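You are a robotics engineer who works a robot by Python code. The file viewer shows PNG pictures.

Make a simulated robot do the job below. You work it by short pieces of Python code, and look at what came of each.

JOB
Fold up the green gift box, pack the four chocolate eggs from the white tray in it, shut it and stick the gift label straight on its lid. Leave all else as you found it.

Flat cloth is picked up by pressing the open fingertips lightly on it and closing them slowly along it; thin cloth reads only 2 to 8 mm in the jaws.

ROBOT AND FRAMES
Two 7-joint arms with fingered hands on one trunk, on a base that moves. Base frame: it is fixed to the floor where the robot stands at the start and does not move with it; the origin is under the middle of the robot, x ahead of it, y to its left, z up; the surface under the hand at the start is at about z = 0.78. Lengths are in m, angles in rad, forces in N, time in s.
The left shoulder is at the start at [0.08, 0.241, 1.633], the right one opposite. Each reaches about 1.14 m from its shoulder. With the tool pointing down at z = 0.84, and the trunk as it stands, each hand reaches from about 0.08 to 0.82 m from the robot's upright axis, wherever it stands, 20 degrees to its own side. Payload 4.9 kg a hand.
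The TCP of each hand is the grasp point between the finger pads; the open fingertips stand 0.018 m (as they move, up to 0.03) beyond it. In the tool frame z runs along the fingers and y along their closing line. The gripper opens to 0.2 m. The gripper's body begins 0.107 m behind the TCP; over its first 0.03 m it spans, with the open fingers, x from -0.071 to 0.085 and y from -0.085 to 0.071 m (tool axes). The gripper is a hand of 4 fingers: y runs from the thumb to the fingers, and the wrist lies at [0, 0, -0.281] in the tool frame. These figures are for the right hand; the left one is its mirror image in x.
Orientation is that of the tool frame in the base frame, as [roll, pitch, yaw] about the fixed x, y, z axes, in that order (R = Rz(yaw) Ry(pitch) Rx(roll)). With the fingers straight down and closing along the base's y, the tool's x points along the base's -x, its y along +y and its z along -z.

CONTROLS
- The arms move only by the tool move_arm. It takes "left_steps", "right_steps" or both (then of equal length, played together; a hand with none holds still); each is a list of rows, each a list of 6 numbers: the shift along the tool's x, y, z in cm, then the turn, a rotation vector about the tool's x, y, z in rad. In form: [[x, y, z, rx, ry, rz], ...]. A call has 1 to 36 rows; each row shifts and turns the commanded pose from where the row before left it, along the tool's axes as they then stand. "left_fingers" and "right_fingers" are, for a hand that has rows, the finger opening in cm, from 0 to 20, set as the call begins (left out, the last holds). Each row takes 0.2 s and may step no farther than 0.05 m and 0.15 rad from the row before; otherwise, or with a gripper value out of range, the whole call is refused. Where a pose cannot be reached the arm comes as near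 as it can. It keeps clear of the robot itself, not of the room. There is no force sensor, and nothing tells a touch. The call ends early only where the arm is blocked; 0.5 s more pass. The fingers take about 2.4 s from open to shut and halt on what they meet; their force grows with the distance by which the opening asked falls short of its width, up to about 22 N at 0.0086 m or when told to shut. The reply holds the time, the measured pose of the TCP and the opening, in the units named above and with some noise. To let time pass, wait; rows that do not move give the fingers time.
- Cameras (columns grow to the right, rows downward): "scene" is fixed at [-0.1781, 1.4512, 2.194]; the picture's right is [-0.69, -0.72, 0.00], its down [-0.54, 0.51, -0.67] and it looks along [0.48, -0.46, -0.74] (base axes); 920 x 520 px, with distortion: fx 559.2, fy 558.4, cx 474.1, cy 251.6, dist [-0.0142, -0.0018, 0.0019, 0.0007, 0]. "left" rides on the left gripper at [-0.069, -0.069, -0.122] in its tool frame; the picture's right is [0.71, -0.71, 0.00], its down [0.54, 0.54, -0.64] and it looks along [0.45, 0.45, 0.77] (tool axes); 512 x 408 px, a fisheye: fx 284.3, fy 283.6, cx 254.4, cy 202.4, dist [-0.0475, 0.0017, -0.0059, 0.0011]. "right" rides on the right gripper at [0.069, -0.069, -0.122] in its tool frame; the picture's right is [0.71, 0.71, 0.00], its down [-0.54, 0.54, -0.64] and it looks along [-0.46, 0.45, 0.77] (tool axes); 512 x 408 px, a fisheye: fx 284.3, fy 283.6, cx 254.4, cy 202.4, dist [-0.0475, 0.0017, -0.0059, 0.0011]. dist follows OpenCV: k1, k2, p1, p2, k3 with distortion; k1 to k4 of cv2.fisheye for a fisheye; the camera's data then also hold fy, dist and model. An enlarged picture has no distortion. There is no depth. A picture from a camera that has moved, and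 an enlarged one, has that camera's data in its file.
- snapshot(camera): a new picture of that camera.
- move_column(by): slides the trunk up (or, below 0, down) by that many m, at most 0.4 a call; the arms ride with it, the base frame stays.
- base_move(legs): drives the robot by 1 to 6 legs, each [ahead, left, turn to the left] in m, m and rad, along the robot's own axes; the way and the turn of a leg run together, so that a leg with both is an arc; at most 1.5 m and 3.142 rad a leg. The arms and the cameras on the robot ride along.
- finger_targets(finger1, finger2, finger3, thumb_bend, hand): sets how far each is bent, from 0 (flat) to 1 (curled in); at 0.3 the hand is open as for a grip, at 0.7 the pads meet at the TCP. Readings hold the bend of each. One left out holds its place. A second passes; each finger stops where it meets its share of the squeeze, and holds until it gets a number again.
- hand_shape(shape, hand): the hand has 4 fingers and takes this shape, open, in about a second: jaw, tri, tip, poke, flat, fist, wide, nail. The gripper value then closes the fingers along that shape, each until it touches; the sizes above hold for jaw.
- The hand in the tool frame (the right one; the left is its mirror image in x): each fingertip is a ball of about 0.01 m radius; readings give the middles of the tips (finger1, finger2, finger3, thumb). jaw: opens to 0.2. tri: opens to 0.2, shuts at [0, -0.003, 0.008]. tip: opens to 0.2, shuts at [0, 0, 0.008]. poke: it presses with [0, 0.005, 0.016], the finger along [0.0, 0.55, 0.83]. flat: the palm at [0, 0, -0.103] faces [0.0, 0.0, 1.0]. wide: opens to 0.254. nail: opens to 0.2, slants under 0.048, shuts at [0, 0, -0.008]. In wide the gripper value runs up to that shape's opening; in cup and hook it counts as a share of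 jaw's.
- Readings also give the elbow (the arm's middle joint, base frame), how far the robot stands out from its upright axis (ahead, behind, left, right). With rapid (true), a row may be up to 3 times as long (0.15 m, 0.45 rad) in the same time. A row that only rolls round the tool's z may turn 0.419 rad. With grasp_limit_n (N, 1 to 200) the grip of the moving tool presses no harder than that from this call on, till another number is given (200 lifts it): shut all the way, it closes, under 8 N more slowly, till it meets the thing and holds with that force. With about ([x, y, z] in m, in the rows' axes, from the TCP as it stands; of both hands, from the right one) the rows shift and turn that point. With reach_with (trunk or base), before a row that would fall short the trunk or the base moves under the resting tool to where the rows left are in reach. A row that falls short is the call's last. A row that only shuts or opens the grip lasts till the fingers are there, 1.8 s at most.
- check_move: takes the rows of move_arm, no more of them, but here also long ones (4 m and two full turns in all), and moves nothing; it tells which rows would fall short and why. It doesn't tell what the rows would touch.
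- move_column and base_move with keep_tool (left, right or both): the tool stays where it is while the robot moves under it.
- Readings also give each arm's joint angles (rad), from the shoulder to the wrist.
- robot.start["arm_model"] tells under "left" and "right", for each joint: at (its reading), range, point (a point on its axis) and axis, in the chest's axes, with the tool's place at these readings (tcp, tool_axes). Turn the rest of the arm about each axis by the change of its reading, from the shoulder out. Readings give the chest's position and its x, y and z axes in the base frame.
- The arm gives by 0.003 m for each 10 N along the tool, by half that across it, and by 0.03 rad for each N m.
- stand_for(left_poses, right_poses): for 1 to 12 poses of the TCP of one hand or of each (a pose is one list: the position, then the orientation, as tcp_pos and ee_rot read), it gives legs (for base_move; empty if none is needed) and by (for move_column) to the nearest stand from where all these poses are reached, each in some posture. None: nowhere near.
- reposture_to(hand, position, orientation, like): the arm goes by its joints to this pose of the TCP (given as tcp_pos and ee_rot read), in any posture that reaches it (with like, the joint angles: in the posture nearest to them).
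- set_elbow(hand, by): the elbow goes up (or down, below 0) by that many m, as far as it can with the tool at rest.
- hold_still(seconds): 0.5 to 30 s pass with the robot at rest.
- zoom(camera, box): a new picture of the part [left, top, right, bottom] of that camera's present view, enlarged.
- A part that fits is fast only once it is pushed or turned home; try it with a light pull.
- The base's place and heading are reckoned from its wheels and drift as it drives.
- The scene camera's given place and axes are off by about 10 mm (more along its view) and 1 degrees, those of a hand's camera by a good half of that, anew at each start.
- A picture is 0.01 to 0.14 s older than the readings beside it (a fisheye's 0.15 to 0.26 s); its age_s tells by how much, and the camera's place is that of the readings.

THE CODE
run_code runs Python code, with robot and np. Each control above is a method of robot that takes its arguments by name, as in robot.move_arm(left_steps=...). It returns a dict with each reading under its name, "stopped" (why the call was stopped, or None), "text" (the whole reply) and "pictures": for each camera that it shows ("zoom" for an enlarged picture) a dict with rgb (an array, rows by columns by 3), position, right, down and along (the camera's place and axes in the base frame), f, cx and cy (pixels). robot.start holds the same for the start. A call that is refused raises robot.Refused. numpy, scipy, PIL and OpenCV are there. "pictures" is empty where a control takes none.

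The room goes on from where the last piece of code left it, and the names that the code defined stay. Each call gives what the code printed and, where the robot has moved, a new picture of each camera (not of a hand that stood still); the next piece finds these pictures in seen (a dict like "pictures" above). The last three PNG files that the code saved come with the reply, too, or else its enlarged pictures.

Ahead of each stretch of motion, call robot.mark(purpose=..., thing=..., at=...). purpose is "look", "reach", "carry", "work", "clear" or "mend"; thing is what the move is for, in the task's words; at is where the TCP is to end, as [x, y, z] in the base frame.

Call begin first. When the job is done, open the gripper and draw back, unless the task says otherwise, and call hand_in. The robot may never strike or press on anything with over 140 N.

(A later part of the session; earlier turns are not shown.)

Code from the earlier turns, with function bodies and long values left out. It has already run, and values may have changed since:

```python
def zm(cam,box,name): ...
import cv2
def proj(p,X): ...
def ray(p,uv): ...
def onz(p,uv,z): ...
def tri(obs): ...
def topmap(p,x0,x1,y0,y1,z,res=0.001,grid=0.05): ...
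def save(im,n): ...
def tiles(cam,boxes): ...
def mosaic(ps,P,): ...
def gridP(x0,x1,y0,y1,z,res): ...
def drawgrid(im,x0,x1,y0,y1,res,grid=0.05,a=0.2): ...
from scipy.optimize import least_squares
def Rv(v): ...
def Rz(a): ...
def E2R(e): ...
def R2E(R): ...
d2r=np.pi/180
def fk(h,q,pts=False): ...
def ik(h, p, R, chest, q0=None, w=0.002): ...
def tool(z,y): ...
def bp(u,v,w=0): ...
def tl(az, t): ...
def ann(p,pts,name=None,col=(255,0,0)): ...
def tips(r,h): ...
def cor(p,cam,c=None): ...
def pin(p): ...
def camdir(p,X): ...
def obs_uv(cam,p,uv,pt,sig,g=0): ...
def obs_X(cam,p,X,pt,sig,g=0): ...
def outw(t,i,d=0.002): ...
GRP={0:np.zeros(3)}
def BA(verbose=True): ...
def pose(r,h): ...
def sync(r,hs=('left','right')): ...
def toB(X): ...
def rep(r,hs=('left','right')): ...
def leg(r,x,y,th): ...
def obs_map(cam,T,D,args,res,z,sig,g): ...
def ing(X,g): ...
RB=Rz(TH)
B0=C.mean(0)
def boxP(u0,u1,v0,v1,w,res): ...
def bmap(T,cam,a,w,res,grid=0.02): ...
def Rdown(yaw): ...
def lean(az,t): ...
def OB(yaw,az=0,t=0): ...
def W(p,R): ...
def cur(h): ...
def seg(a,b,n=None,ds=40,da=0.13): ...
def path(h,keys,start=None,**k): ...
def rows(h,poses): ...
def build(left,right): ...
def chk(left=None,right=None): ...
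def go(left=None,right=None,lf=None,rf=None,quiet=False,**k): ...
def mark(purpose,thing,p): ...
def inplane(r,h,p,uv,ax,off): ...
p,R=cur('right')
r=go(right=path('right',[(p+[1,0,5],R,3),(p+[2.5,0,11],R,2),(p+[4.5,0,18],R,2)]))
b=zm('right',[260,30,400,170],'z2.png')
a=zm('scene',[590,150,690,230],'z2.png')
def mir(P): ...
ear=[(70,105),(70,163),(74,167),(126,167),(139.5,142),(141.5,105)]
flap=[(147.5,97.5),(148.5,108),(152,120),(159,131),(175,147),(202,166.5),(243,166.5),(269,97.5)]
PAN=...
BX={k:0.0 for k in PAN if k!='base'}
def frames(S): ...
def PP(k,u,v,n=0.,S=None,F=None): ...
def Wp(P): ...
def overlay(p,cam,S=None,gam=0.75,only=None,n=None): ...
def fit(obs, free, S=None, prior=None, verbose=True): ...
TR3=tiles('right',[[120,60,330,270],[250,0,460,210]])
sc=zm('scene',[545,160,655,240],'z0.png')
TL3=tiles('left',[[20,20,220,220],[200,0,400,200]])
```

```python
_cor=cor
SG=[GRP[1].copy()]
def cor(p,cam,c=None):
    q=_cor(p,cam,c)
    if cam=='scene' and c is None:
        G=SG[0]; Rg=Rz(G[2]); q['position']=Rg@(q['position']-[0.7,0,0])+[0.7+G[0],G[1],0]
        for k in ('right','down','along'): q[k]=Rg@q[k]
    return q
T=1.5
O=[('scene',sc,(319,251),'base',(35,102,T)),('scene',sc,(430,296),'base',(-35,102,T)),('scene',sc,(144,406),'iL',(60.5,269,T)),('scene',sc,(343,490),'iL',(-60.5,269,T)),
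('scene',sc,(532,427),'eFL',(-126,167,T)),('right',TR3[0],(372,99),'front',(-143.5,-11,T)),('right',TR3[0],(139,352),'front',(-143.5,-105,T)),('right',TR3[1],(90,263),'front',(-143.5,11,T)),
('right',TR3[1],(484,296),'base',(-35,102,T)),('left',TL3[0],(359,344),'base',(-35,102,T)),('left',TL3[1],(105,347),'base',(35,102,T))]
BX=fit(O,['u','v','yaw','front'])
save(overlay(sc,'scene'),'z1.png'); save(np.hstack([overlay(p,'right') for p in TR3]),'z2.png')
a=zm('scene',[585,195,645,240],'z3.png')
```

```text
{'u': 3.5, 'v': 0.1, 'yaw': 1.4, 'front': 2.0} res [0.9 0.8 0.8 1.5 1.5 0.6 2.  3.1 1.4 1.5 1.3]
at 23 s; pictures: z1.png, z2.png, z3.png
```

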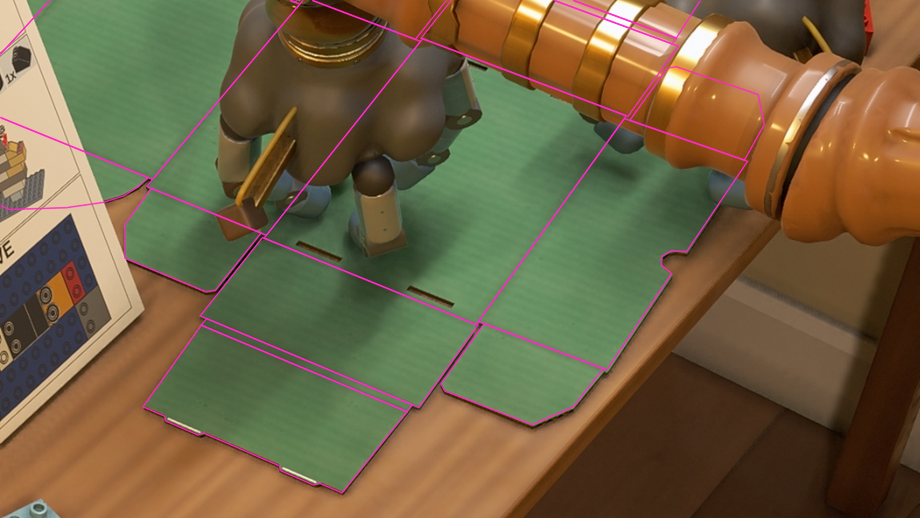

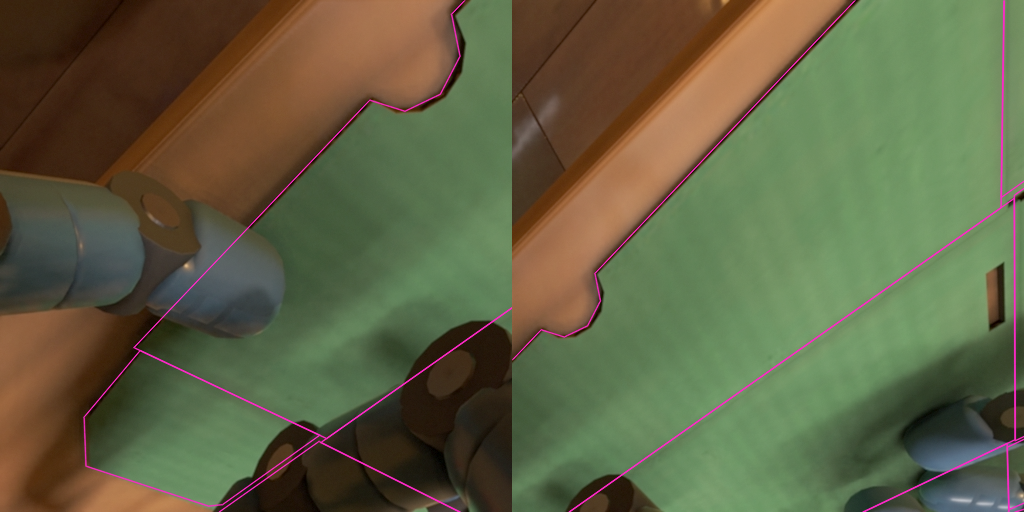

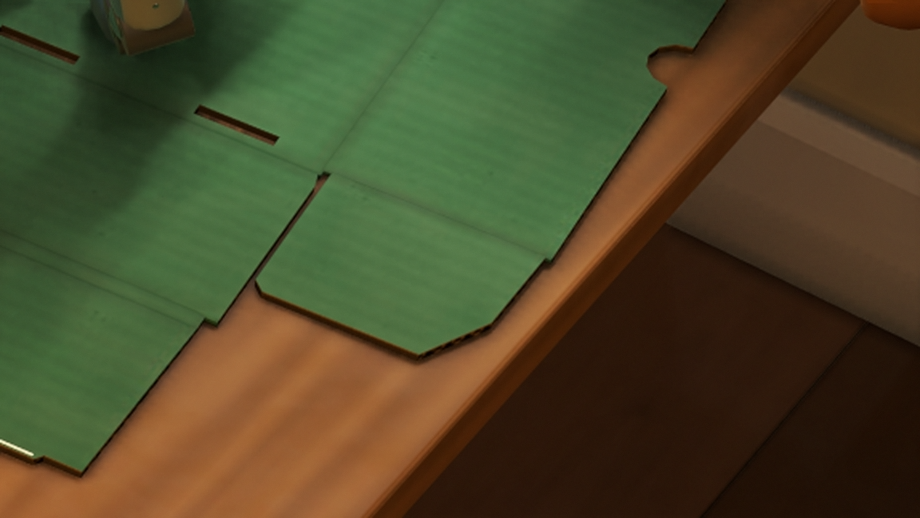

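```python
def ballpath(K,out,L,phis,rolls,pre,phi0,r=10.,t=3.,zc=10.):
    # K: crease point (mid thickness), out: horizontal unit vector from crease to the edge; returns ball centres (sticking, rolling)
    K=np.array(K,float); out=np.array(out,float); up=np.array([0,0,1.])
    def ax(ph): ph*=d2r; return out*np.cos(ph)+up*np.sin(ph), -out*np.sin(ph)+up*np.cos(ph)
    e,n=ax(phi0); E=K+L*e+n*t/2; g0=np.degrees(np.arcsin(np.clip((zc-E[2])/r,-1,1)))-phi0
    C=[]
    for ph,ro,pr in zip(phis,rolls,pre):
        e,n=ax(ph); g=g0-(ph-phi0)-ro; span=np.degrees(t/r)
        if g>0: c=K+L*e+n*t/2+r*(e*np.cos(g*d2r)+n*np.sin(g*d2r))
        elif g>-span: c=K+L*e+n*(t/2+g*d2r*r)+r*e
        else: g+=span; c=K+L*e-n*t/2+r*(e*np.cos(g*d2r)+n*np.sin(g*d2r))
        C.append(c-pr*e)
    return C
TIP=np.array([0,-30.3,-7.7]); OFF={'right':np.array([-1.5,0.5,1.5]),'left':np.array([-1.,0.5,1.7])}
def at(h,c,R,tip): return (np.array(c,float)-R@tip-OFF[h],R)
K=PP('base',-66.5,-28); out=-frames(BX)['base'][0][:,0]
phis=[2,2,3,5,8,12,16,21,26,32]; rolls=[0,0,3,6,9,12,15,18,21,24]; pre=[2,5,5.5,6,6,6.5,6.5,7,7,7]
C=ballpath(K,out,77,phis,rolls,pre,2); print(np.round(C,1))
R0=OB(0,180,8)
c0=ballpath(K,out,77,[2],[0],[-4],2)[0]
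Rp=[at('right',c0+[0,-12,14],R0,TIP),at('right',c0+[0,0,5],R0,TIP),at('right',c0+[0,0,-0.5],R0,TIP),at('right',c0+[3,0,-0.5],R0,TIP)]
Rp+=[at('right',c,OB(0,180,8+ro),TIP) for c,ro in zip(C,rolls)]
mark('work','green gift box: lift the front wall',Rp[-1][0])
r=go(right=Rp); print(r['right_fingertips'])
sc=zm('scene',[545,160,655,240],'z0.png'); a=zm('right',[100,20,360,280],'z0.png')
save(overlay(sc,'scene'),'z1.png'); save(overlay(a,'right'),'z2.png')
```

```text
[[-146.2  -31.6    9.9]
 [-143.2  -31.6    9.8]
 [-142.8  -31.5   10.6]
 [-142.3  -31.5   12.5]
 [-142.   -31.5   15.7]
 [-140.6  -31.5   20. ]
 [-139.5  -31.5   24.2]
 [-137.3  -31.4   29.4]
 [-135.1  -31.4   34.5]
 [-131.9  -31.3   40.5]]
t 26.9 stopped None base [0.1674, -0.1553, 0.238] chest z 1.5527
  right tcpB [-103.8  -32.5   49.7] err [-3.1 -0.7  1.1] [-0.  4.  2.] w 0.0482 fingers [1.0, 0.67, 0.0, 0.56]
    tipsB [[-133.7, -59.2, 97.9], [-82.4, -32.2, 72.1], [-111.1, -179.0, 60.4], [-133.1, -32.3, 40.1]] q [0.056, -0.386, -0.569, 1.859, -0.496, -1.049, 0.576]
[[-0.0267, -0.0001, -0.0568], [0.0002, 0.0299, -0.0078], [-0.1465, -0.0008, -0.0131], [0.0002, -0.03, -0.0073]]
at 27 s; pictures: scene, right, z0.png, z1.png, z2.png
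```

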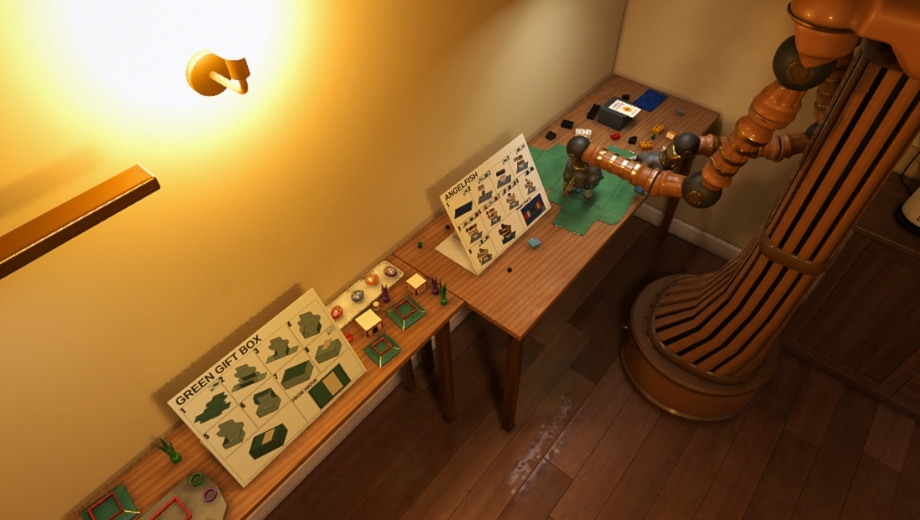

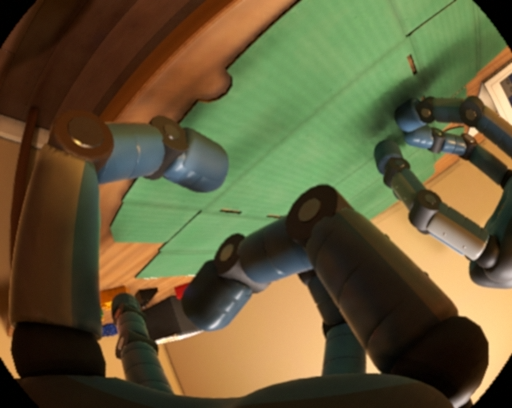

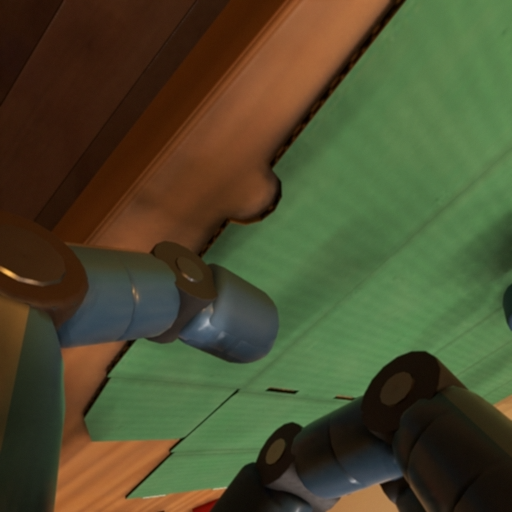

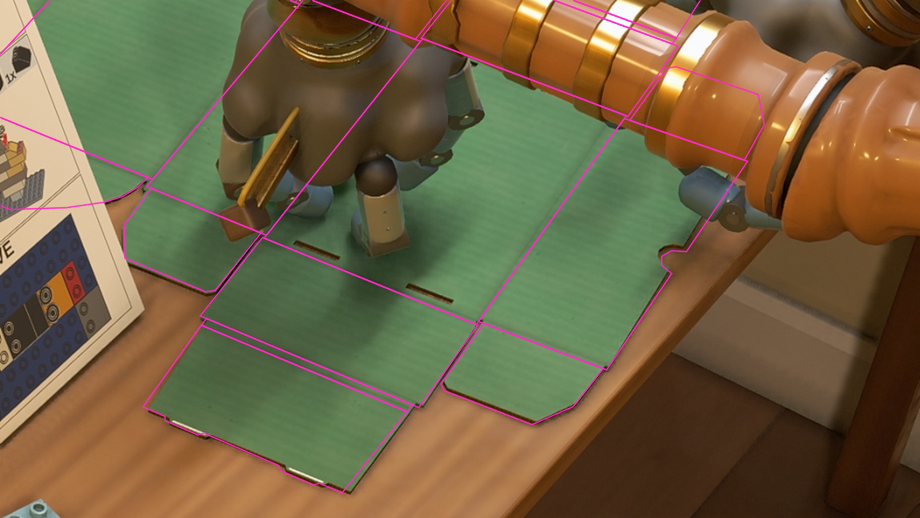

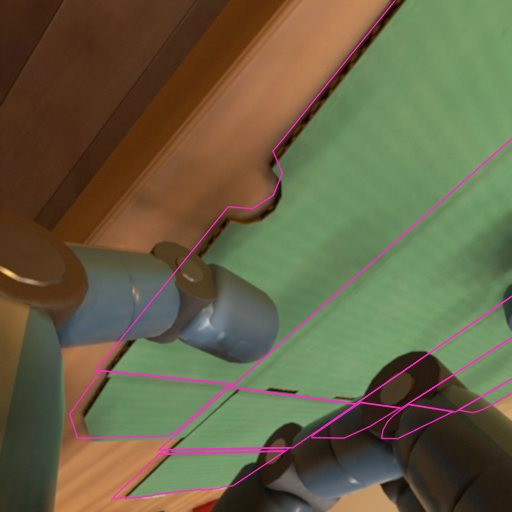

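```python
O=[('scene',sc,(316,250),'base',(35,102,T)),('scene',sc,(429,294),'base',(-35,102,T)),('scene',sc,(148,408),'iL',(60.5,269,T)),('scene',sc,(349,490),'iL',(-60.5,269,T)),
('scene',sc,(537,423),'eFL',(-126,167,T)),('right',a,(232,223),'front',(-143.5,-11,T)),('right',a,(108,378),'front',(-143.5,-105,T)),('right',a,(273,167),'front',(-143.5,11,T)),('right',a,(282,391),'base',(-35,-102,T)),('right',a,(90,441),'eFR',(-126,-167,T))]
BX=fit(O,['u','v','yaw','front'])
mark('mend','green gift box: front wall edge',(-122,-35,40))
Rp=path('right',[((-122,-35,40),OB(2,180,4.5),6)])
r=go(right=Rp,rf=4); print(r['right_fingertips'])
```

```text
{'u': 7.8, 'v': -0.8, 'yaw': 3.0, 'front': 1.5} res [0.6 0.5 0.8 0.9 1.8 1.  0.7 1.1 1.1 0.5]
t 28.6 stopped None base [0.1674, -0.1553, 0.238] chest z 1.5517
  right tcpB [-125.   -34.4   41.5] err [-3.   0.6  1.5] [ 1.  1. -2.] w 0.0396 nail [0.0, 0.67, 0.0, 0.57]
    tipsB [[-130.6, 111.6, 53.7], [-95.9, -33.2, 51.6], [-122.0, -180.9, 54.8], [-155.5, -35.2, 46.5]] q [0.122, -0.164, -0.625, 1.791, -0.133, -1.587, 0.457]
[[0.1461, 0.0002, -0.0125], [0.0002, 0.0299, -0.0078], [-0.1465, -0.0008, -0.0131], [0.0002, -0.03, -0.0073]]
at 29 s; pictures: scene, right
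```

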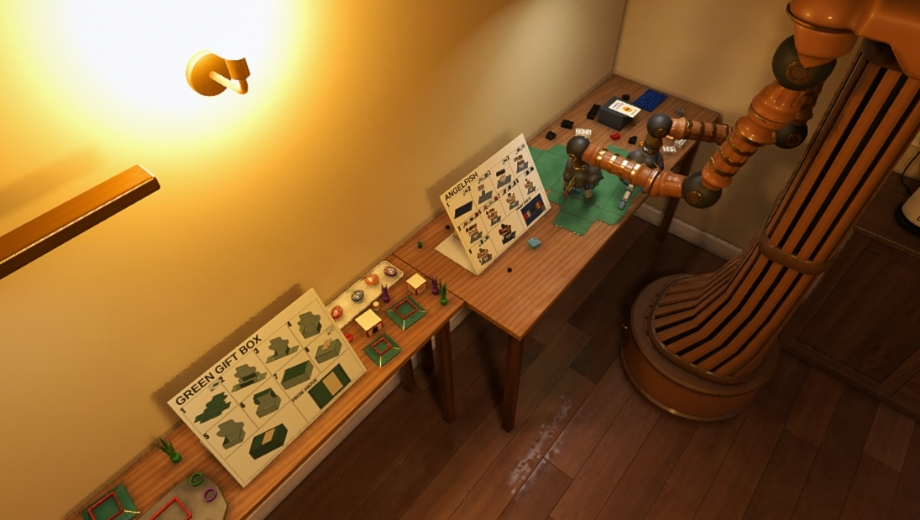

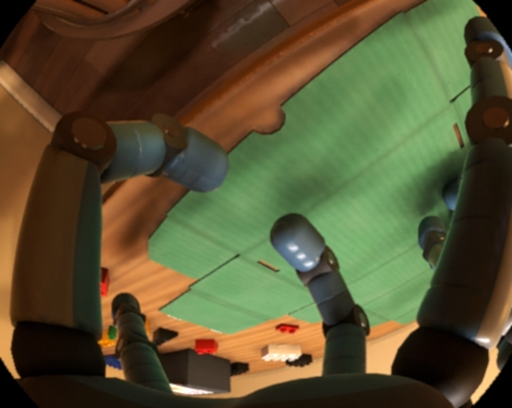

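```python
p,R=cur('right')
r=go(right=path('right',[(p+[4.5,0,-28],R,2),(p+[4.5,0,-36.5],R,3)])); print(r['right_fingertips'])
a=zm('right',[130,90,260,220],'z1.png')
```

```text
t 30.1 stopped None base [0.1674, -0.1553, 0.238] chest z 1.5518
  right tcpB [-120.2  -33.3    5.5] err [-2.7  1.7  2. ] [ 1.  3. -2.] w 0.04 nail [0.0, 0.67, 0.0, 0.57]
    tipsB [[-125.7, 112.7, 17.7], [-91.0, -32.1, 15.5], [-117.1, -179.7, 18.8], [-150.6, -34.1, 10.5]] q [0.122, -0.143, -0.623, 1.688, -0.12, -1.503, 0.468]
[[0.1461, 0.0002, -0.0125], [0.0002, 0.0299, -0.0078], [-0.1465, -0.0008, -0.0131], [0.0002, -0.03, -0.0073]]
at 30 s; pictures: scene, right, z1.png
```

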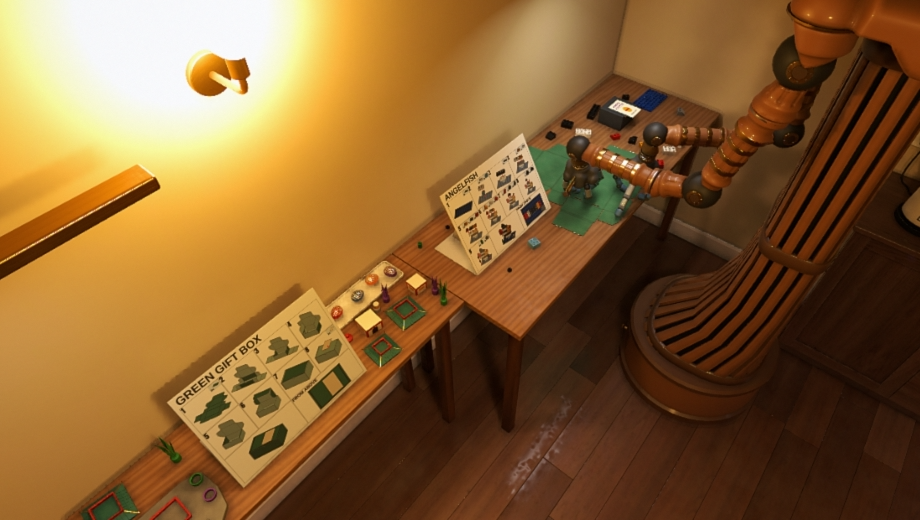

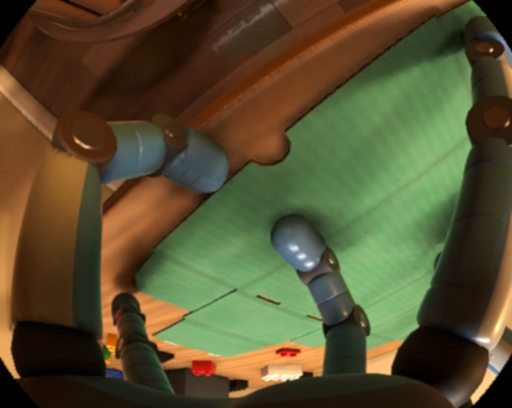

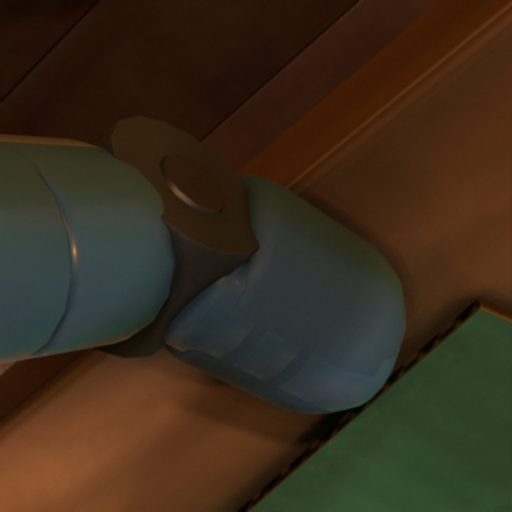

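```python
mark('work','green gift box: lift the front wall',(-106,-34,12))
p,R=cur('right'); pl,Rl=cur('left')
r=go(left=path('left',[(pl+[0,0,-3],Rl,2)]),right=path('right',[(p+[1,0,-1],R,1),(p+[13,0,-1],R,5)])); print(r['right_fingertips'])
a=zm('right',[130,90,300,260],'z0.png'); s1=zm('scene',[600,180,650,225],'z1.png')
p,R=cur('right')
r=go(right=path('right',[(p+[1,0,7],R,3)])); print(r['right_fingertips'])
b=zm('right',[130,90,300,260],'z0.png'); s2=zm('scene',[600,180,650,225],'z2.png')
save(np.hstack([(255*(x['rgb']/255.)**0.7).astype(np.uint8) for x in (a,b)]),'z0.png')
```

```text
t 31.8 stopped None base [0.1673, -0.1553, 0.238] chest z 1.5533
  left tcpB [37.1 63.1 29.5] err [-0.9  3.1 10. ] [ 1. -6. -5.] w 0.0285 jaw [0.64, 0.64, 0.64, 0.64]
    tipsB [[20.1, 75.1, 14.1], [19.9, 44.4, 29.5], [54.7, 44.0, 29.7], [52.8, 74.3, 15.5]] q [0.065, 0.143, -0.169, 1.403, 0.457, -1.503, -2.285]
  right tcpB [-109.9  -33.3    4.5] err [-5.4  1.7  2. ] [ 0. 13. -1.] w 0.041 nail [0.0, 0.67, 0.0, 0.56]
    tipsB [[-115.5, 112.7, 16.7], [-80.6, -32.1, 14.2], [-106.6, -179.8, 17.8], [-142.8, -34.7, 8.9]] q [0.122, -0.11, -0.627, 1.663, -0.098, -1.515, 0.473]
[[0.1461, 0.0002, -0.0125], [0.0002, 0.0299, -0.0078], [-0.1465, -0.0008, -0.0131], [-0.0003, -0.0326, -0.0066]]
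t 32.9 stopped None base [0.1674, -0.1553, 0.238] chest z 1.5519
  right tcpB [-106.   -36.5    9.8] err [-2.5 -1.5  0.3] [-3.  8.  3.] w 0.039 nail [0.0, 0.67, 0.0, 0.57]
    tipsB [[-112.2, 109.6, 21.6], [-76.8, -35.1, 19.7], [-102.2, -182.9, 23.5], [-137.0, -38.3, 14.9]] q [0.122, -0.112, -0.625, 1.676, -0.101, -1.52, 0.468]
[[0.1461, 0.0002, -0.0125], [0.0002, 0.0299, -0.0078], [-0.1465, -0.0008, -0.0131], [-0.0007, -0.0306, -0.0073]]
at 33 s; pictures: scene, right, z1.png, z2.png, z0.png
```

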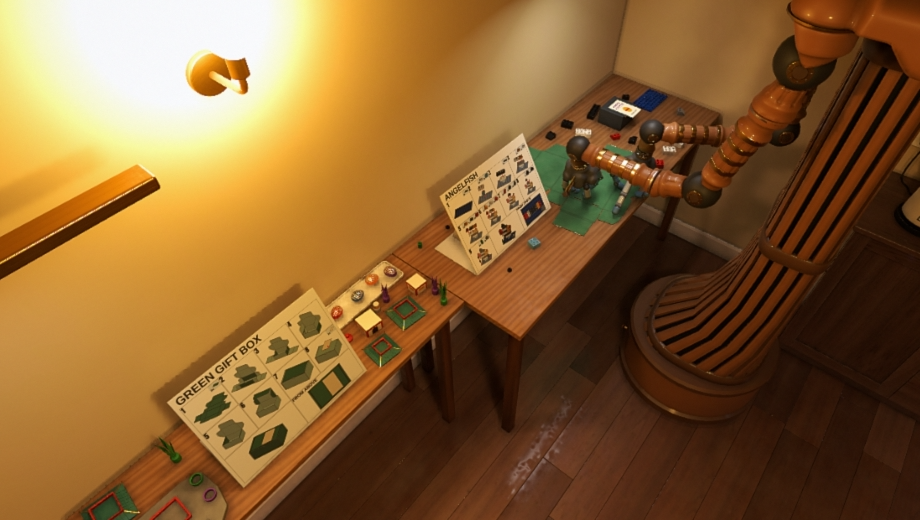

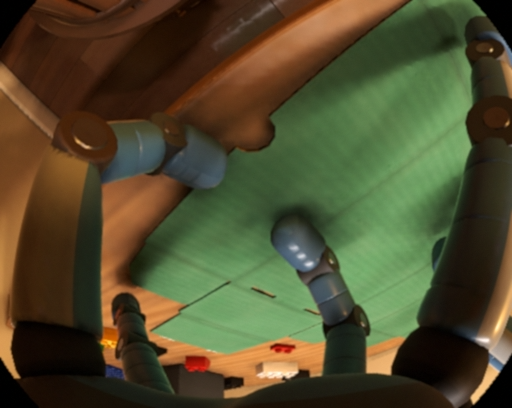

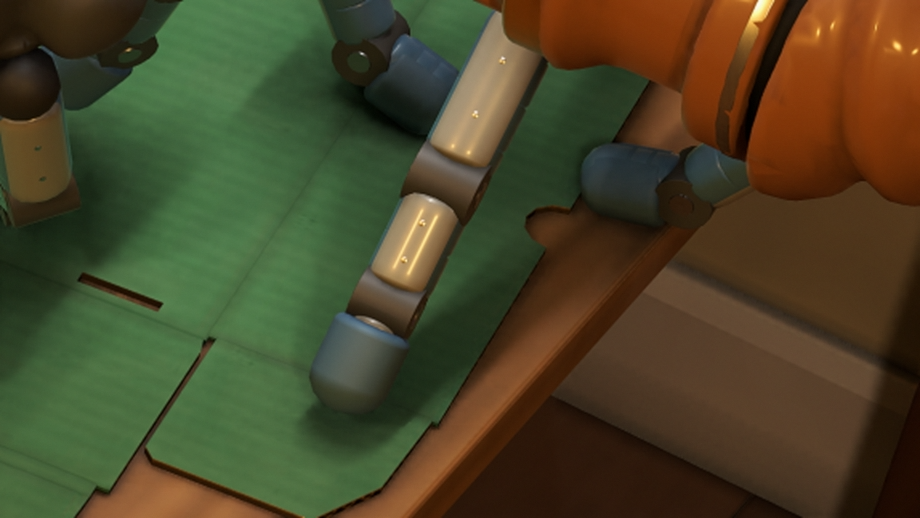

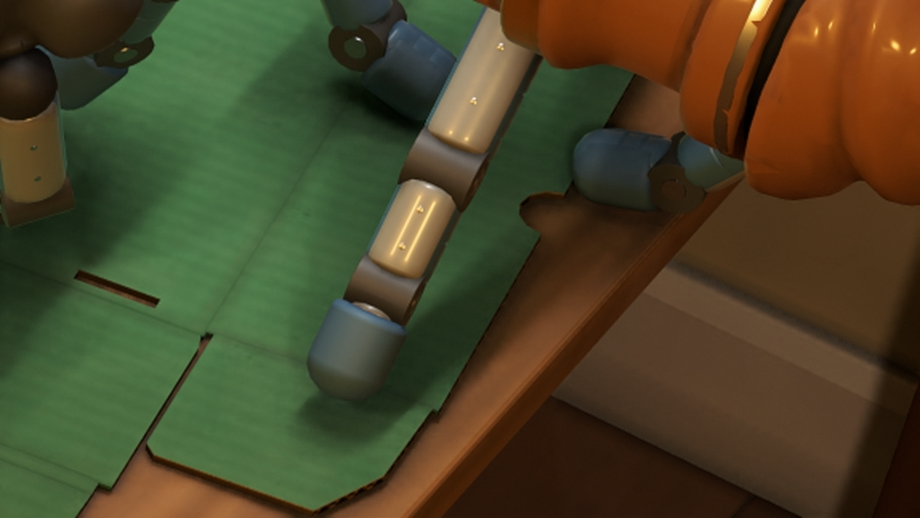

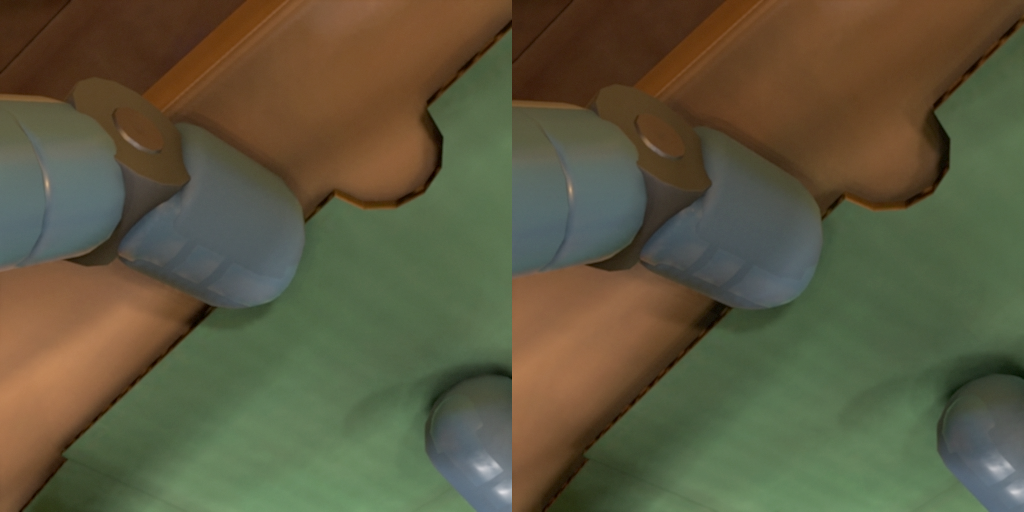

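```python
sc=zm('scene',[545,160,655,240],'z0.png'); a=zm('right',[110,60,380,360],'z0.png')
S=dict(BX); S.update(u=11,yaw=4.3,front=5)
save(overlay(sc,'scene',S),'z1.png'); save(overlay(a,'right',S),'z2.png')
sw=zm('scene',[520,90,700,240],'z0.png')
save(bmap([sw],'scene',(-0.22,0.42,-0.5,0.35),0.0,0.0008,0.04),'m1.png')
```

```text
at 33 s; pictures: z2.png, z0.png, m1.png
```

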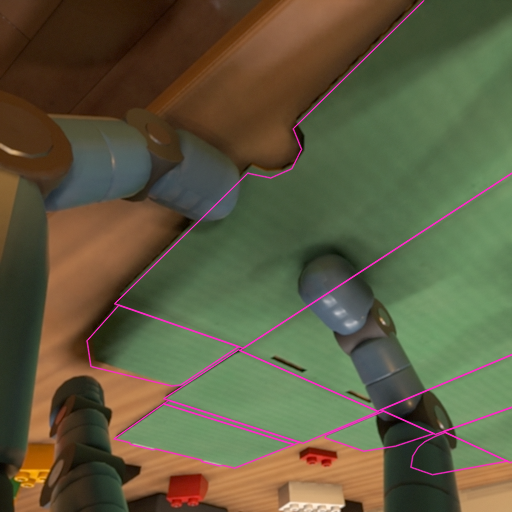

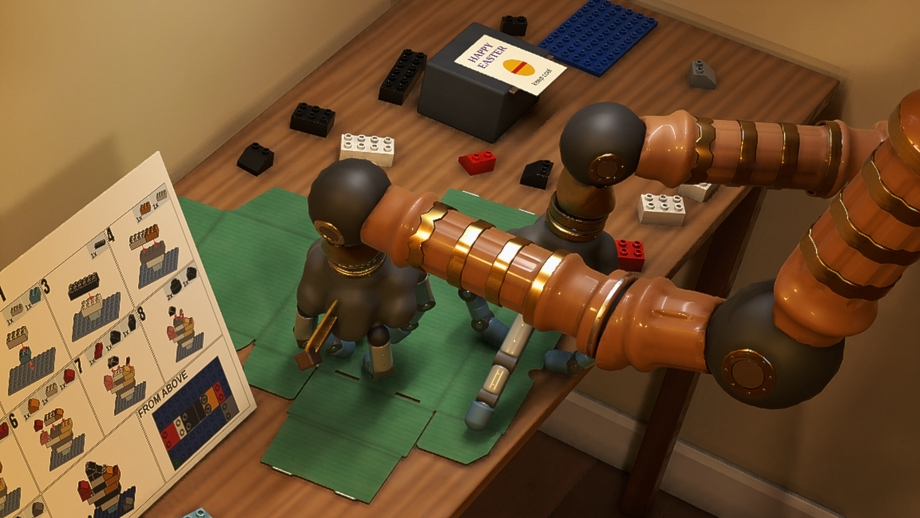

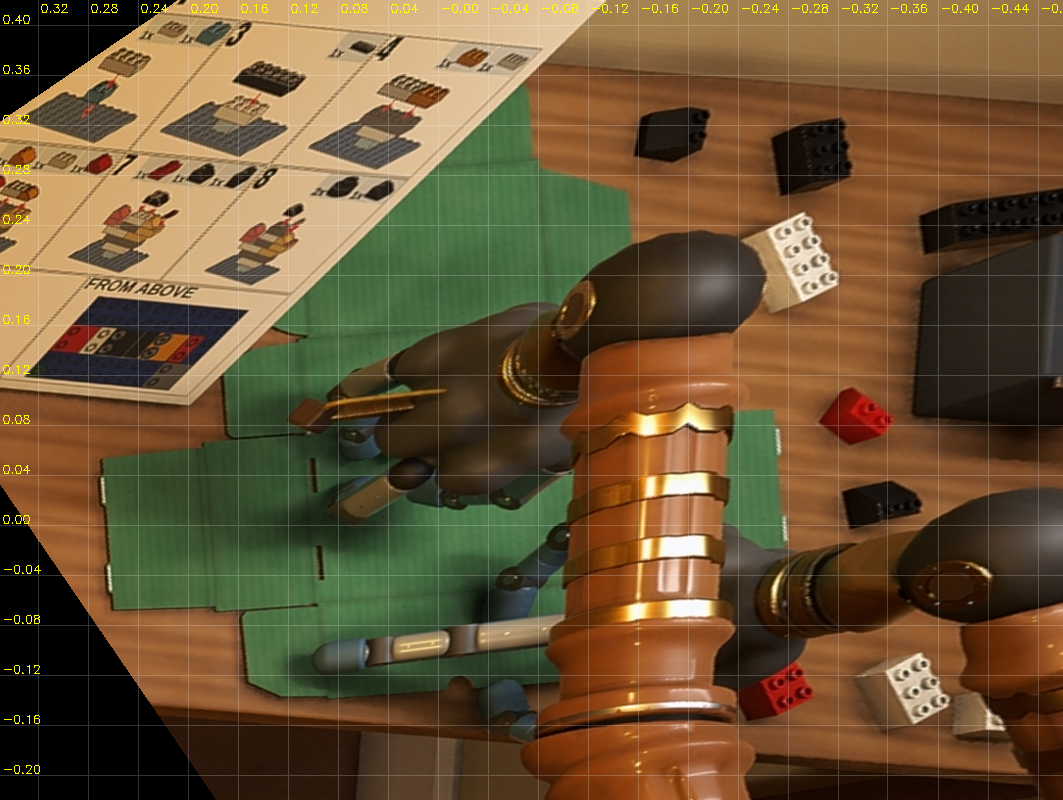

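```python
mark('work','green gift box: draw the front wall over the table edge',(-17,61,28))
p,R=cur('right'); pl,Rl=cur('left')
Rp=path('right',[(p+[-15,0,12],R,1),((-195,-40,60),OB(0,180,42),7)])
Lp=path('left',[(pl+[0,0,4.5],Rl,2),(pl+[-55.5,1,4.5],Rz(-2.5*d2r)@Rl,7)])
r=go(Lp,Rp)
r=robot.hand_shape(shape='poke',hand='right'); rep(r,['right']); print(r['right_fingertips'])
sc=zm('scene',[545,160,665,250],'z0.png'); a=zm('right',[110,0,460,350],'z0.png')
BX.update(u=-43,v=0,yaw=2.5,front=2)
save(overlay(sc,'scene'),'z1.png'); save(overlay(a,'right'),'z2.png')
```

```text
t 35.2 stopped None base [0.1673, -0.1553, 0.238] chest z 1.5518
  left tcpB [-14.9  62.2  30.6] err [2.6 1.2 6.6] [  1. -12.  -1.] w 0.029 jaw [0.64, 0.64, 0.64, 0.64]
    tipsB [[-32.1, 75.8, 14.7], [-32.8, 44.2, 30.5], [2.0, 42.4, 30.9], [2.4, 73.8, 16.0]] q [0.075, 0.024, -0.168, 1.546, 0.435, -1.543, -2.323]
  right tcpB [-198.   -39.4   60.6] err [-3.   0.6  0.6] [-0. -1. -1.] w 0.0406 nail [0.0, 0.67, 0.0, 0.57]
    tipsB [[-206.1, 106.7, 70.0], [-181.0, -39.3, 86.4], [-207.5, -185.9, 69.8], [-226.0, -39.3, 46.8]] q [-0.229, -0.59, -0.463, 1.93, -0.831, -0.871, 0.932]
t 36.8 stopped None base [0.1674, -0.1553, 0.238] chest z 1.5518
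  right tcpB [-198.4  -39.7   60.6] err [-3.4  0.3  0.6] [-0. -1. -1.] w 0.0 poke [0.75, 0.75, 0.76, 0.82]
    tipsB [[-221.4, -6.8, 86.5], [-198.8, -40.0, 107.4], [-222.4, -71.1, 88.6], [-190.9, -39.7, 61.8]] q [-0.229, -0.592, -0.463, 1.93, -0.831, -0.871, 0.932]
[[0.0328, 0.0002, -0.0347], [-0.0003, 0.031, -0.035], [-0.0315, 0.0009, -0.0369], [0.0, 0.0063, 0.0041]]
at 37 s; pictures: scene, right, left, z0.png, z1.png, z2.png
```

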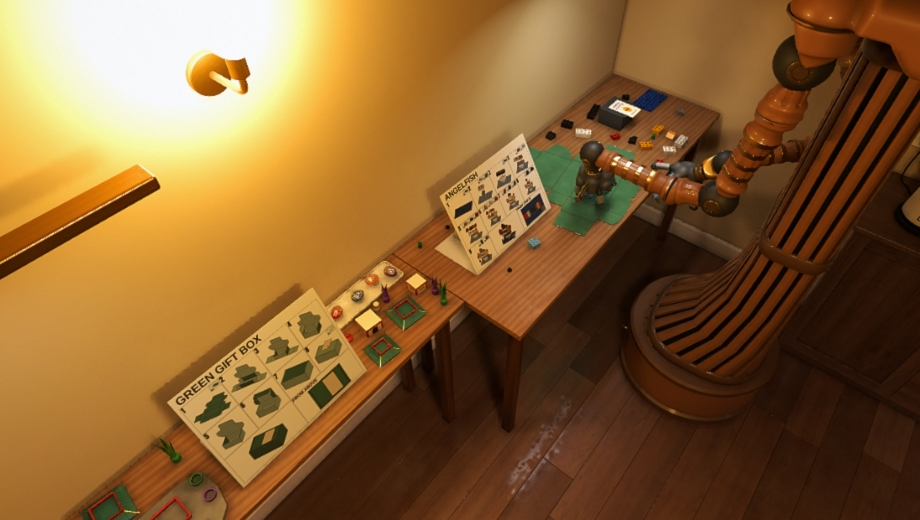

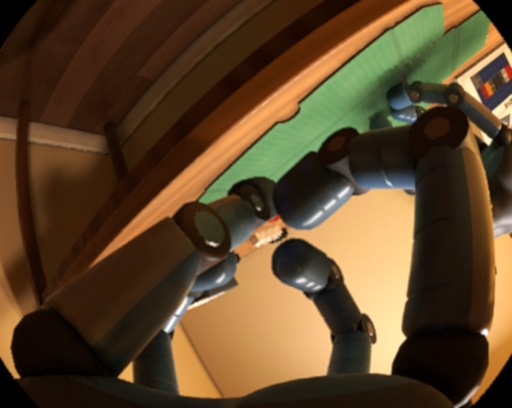

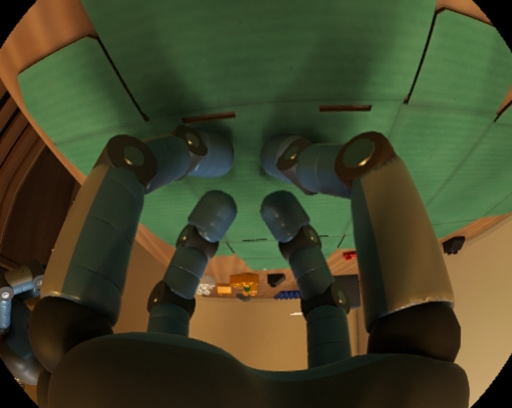

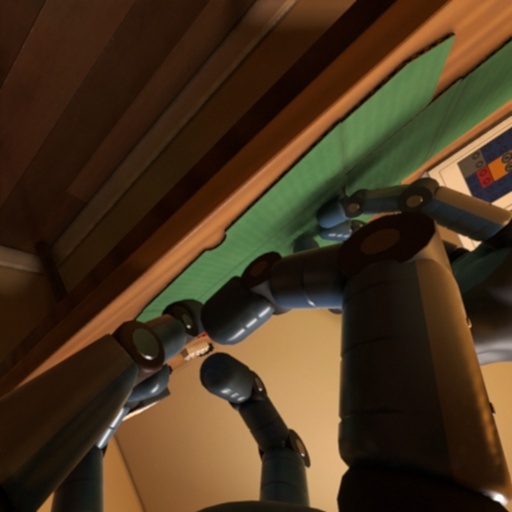

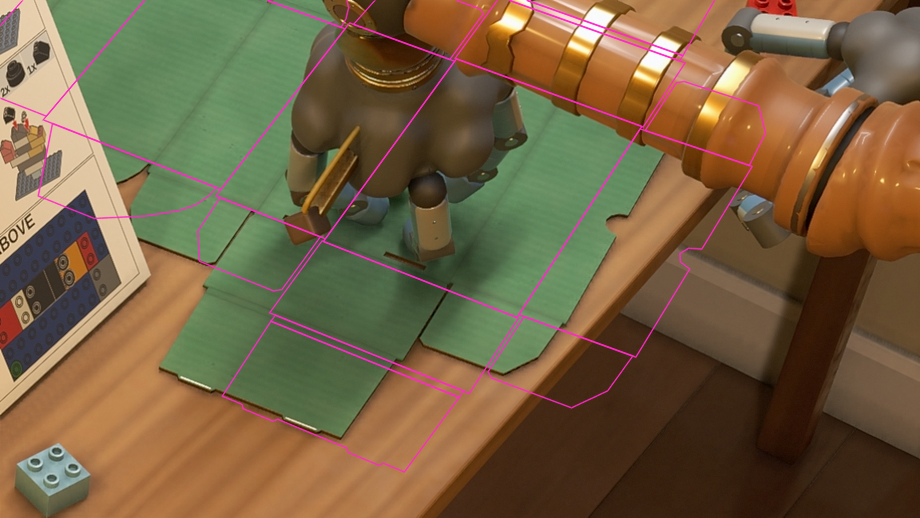

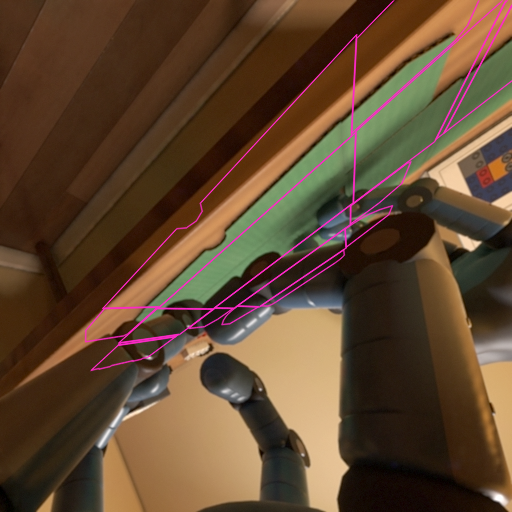

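```python
BX.update(u=12,v=-2,yaw=4.3,front=2)
mark('mend','green gift box: hold the floor panel',(52,35,27))
pl,Rl=cur('left')
Lp=path('left',[(pl+[5,-2,22],Rl,2),((52,35,50),OB(-135),5),((52,35,36),OB(-135),2),((52,35,26),OB(-135),2)])
r=go(Lp,lf=11); print(r['left_fingertips'])
```

```text
t 39.4 stopped None base [0.1674, -0.1553, 0.238] chest z 1.5516
  left tcpB [50.2 36.8 26.5] err [-1.8  1.8  0.5] [ 1.  2. -1.] w 0.11 jaw [0.48, 0.48, 0.48, 0.48]
    tipsB [[5.3, 82.1, 18.1], [5.5, -8.5, 18.5], [95.4, -8.5, 17.7], [96.5, 83.2, 19.0]] q [-0.096, 0.246, -0.316, 1.335, 0.077, -1.573, -1.96]
[[-0.0638, -0.0002, 0.0085], [0.0005, 0.0637, 0.008], [0.064, 0.0, 0.0087], [-0.0001, -0.0655, 0.0075]]
at 39 s; pictures: scene, left
```

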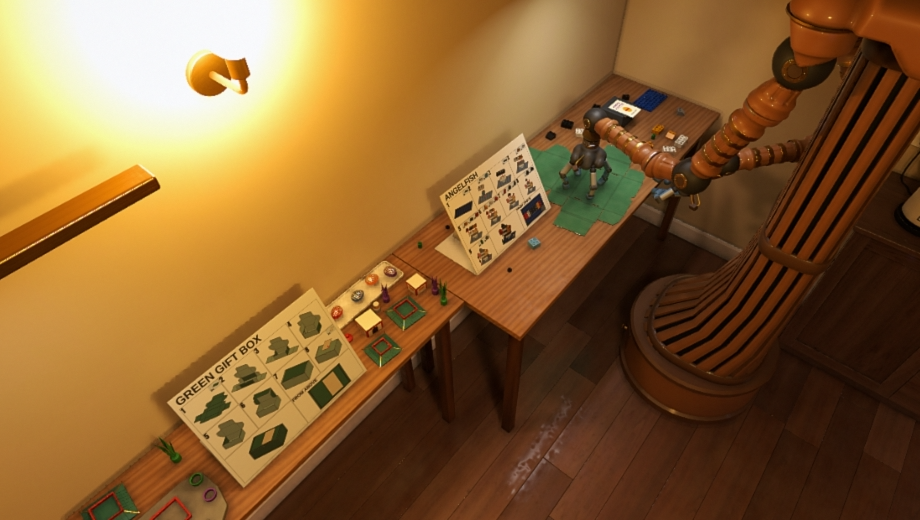

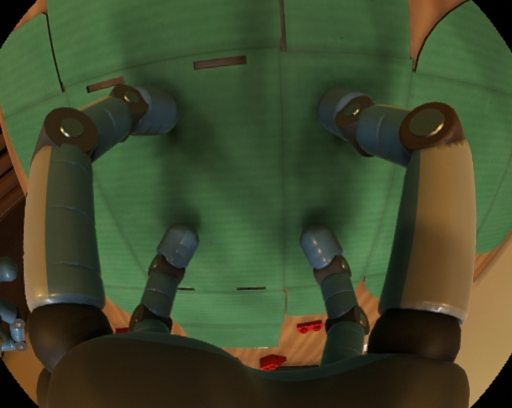

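```python
mark('work','green gift box: draw the front wall over the table edge',(-2,37,19))
pl,Rl=cur('left')
r=go(path('left',[(pl+[0,0,-7.5],Rl,2),(pl+[-15,0,-7.5],Rl,3)])); print(r['left_fingertips'])
sc=zm('scene',[545,160,665,250],'z0.png'); a=zm('left',[60,0,460,400],'z0.png')
save(overlay(sc,'scene'),'z1.png'); save(overlay(a,'left'),'z2.png')
```

```text
t 40.8 stopped None base [0.1674, -0.1552, 0.238] chest z 1.5525
  left tcpB [40.3 36.5 23.2] err [3.3 1.5 4.7] [-3. -1.  2.] w 0.1095 jaw [0.49, 0.48, 0.48, 0.48]
    tipsB [[-4.8, 81.1, 15.2], [-4.3, -9.0, 15.3], [87.5, -9.0, 15.0], [86.4, 82.9, 15.6]] q [-0.093, 0.216, -0.316, 1.367, 0.068, -1.569, -1.96]
[[-0.0635, 0.0002, 0.0078], [0.0005, 0.0637, 0.008], [0.0655, -0.0011, 0.0084], [-0.0001, -0.0655, 0.0075]]
at 41 s; pictures: scene, left, z0.png, z1.png, z2.png
```

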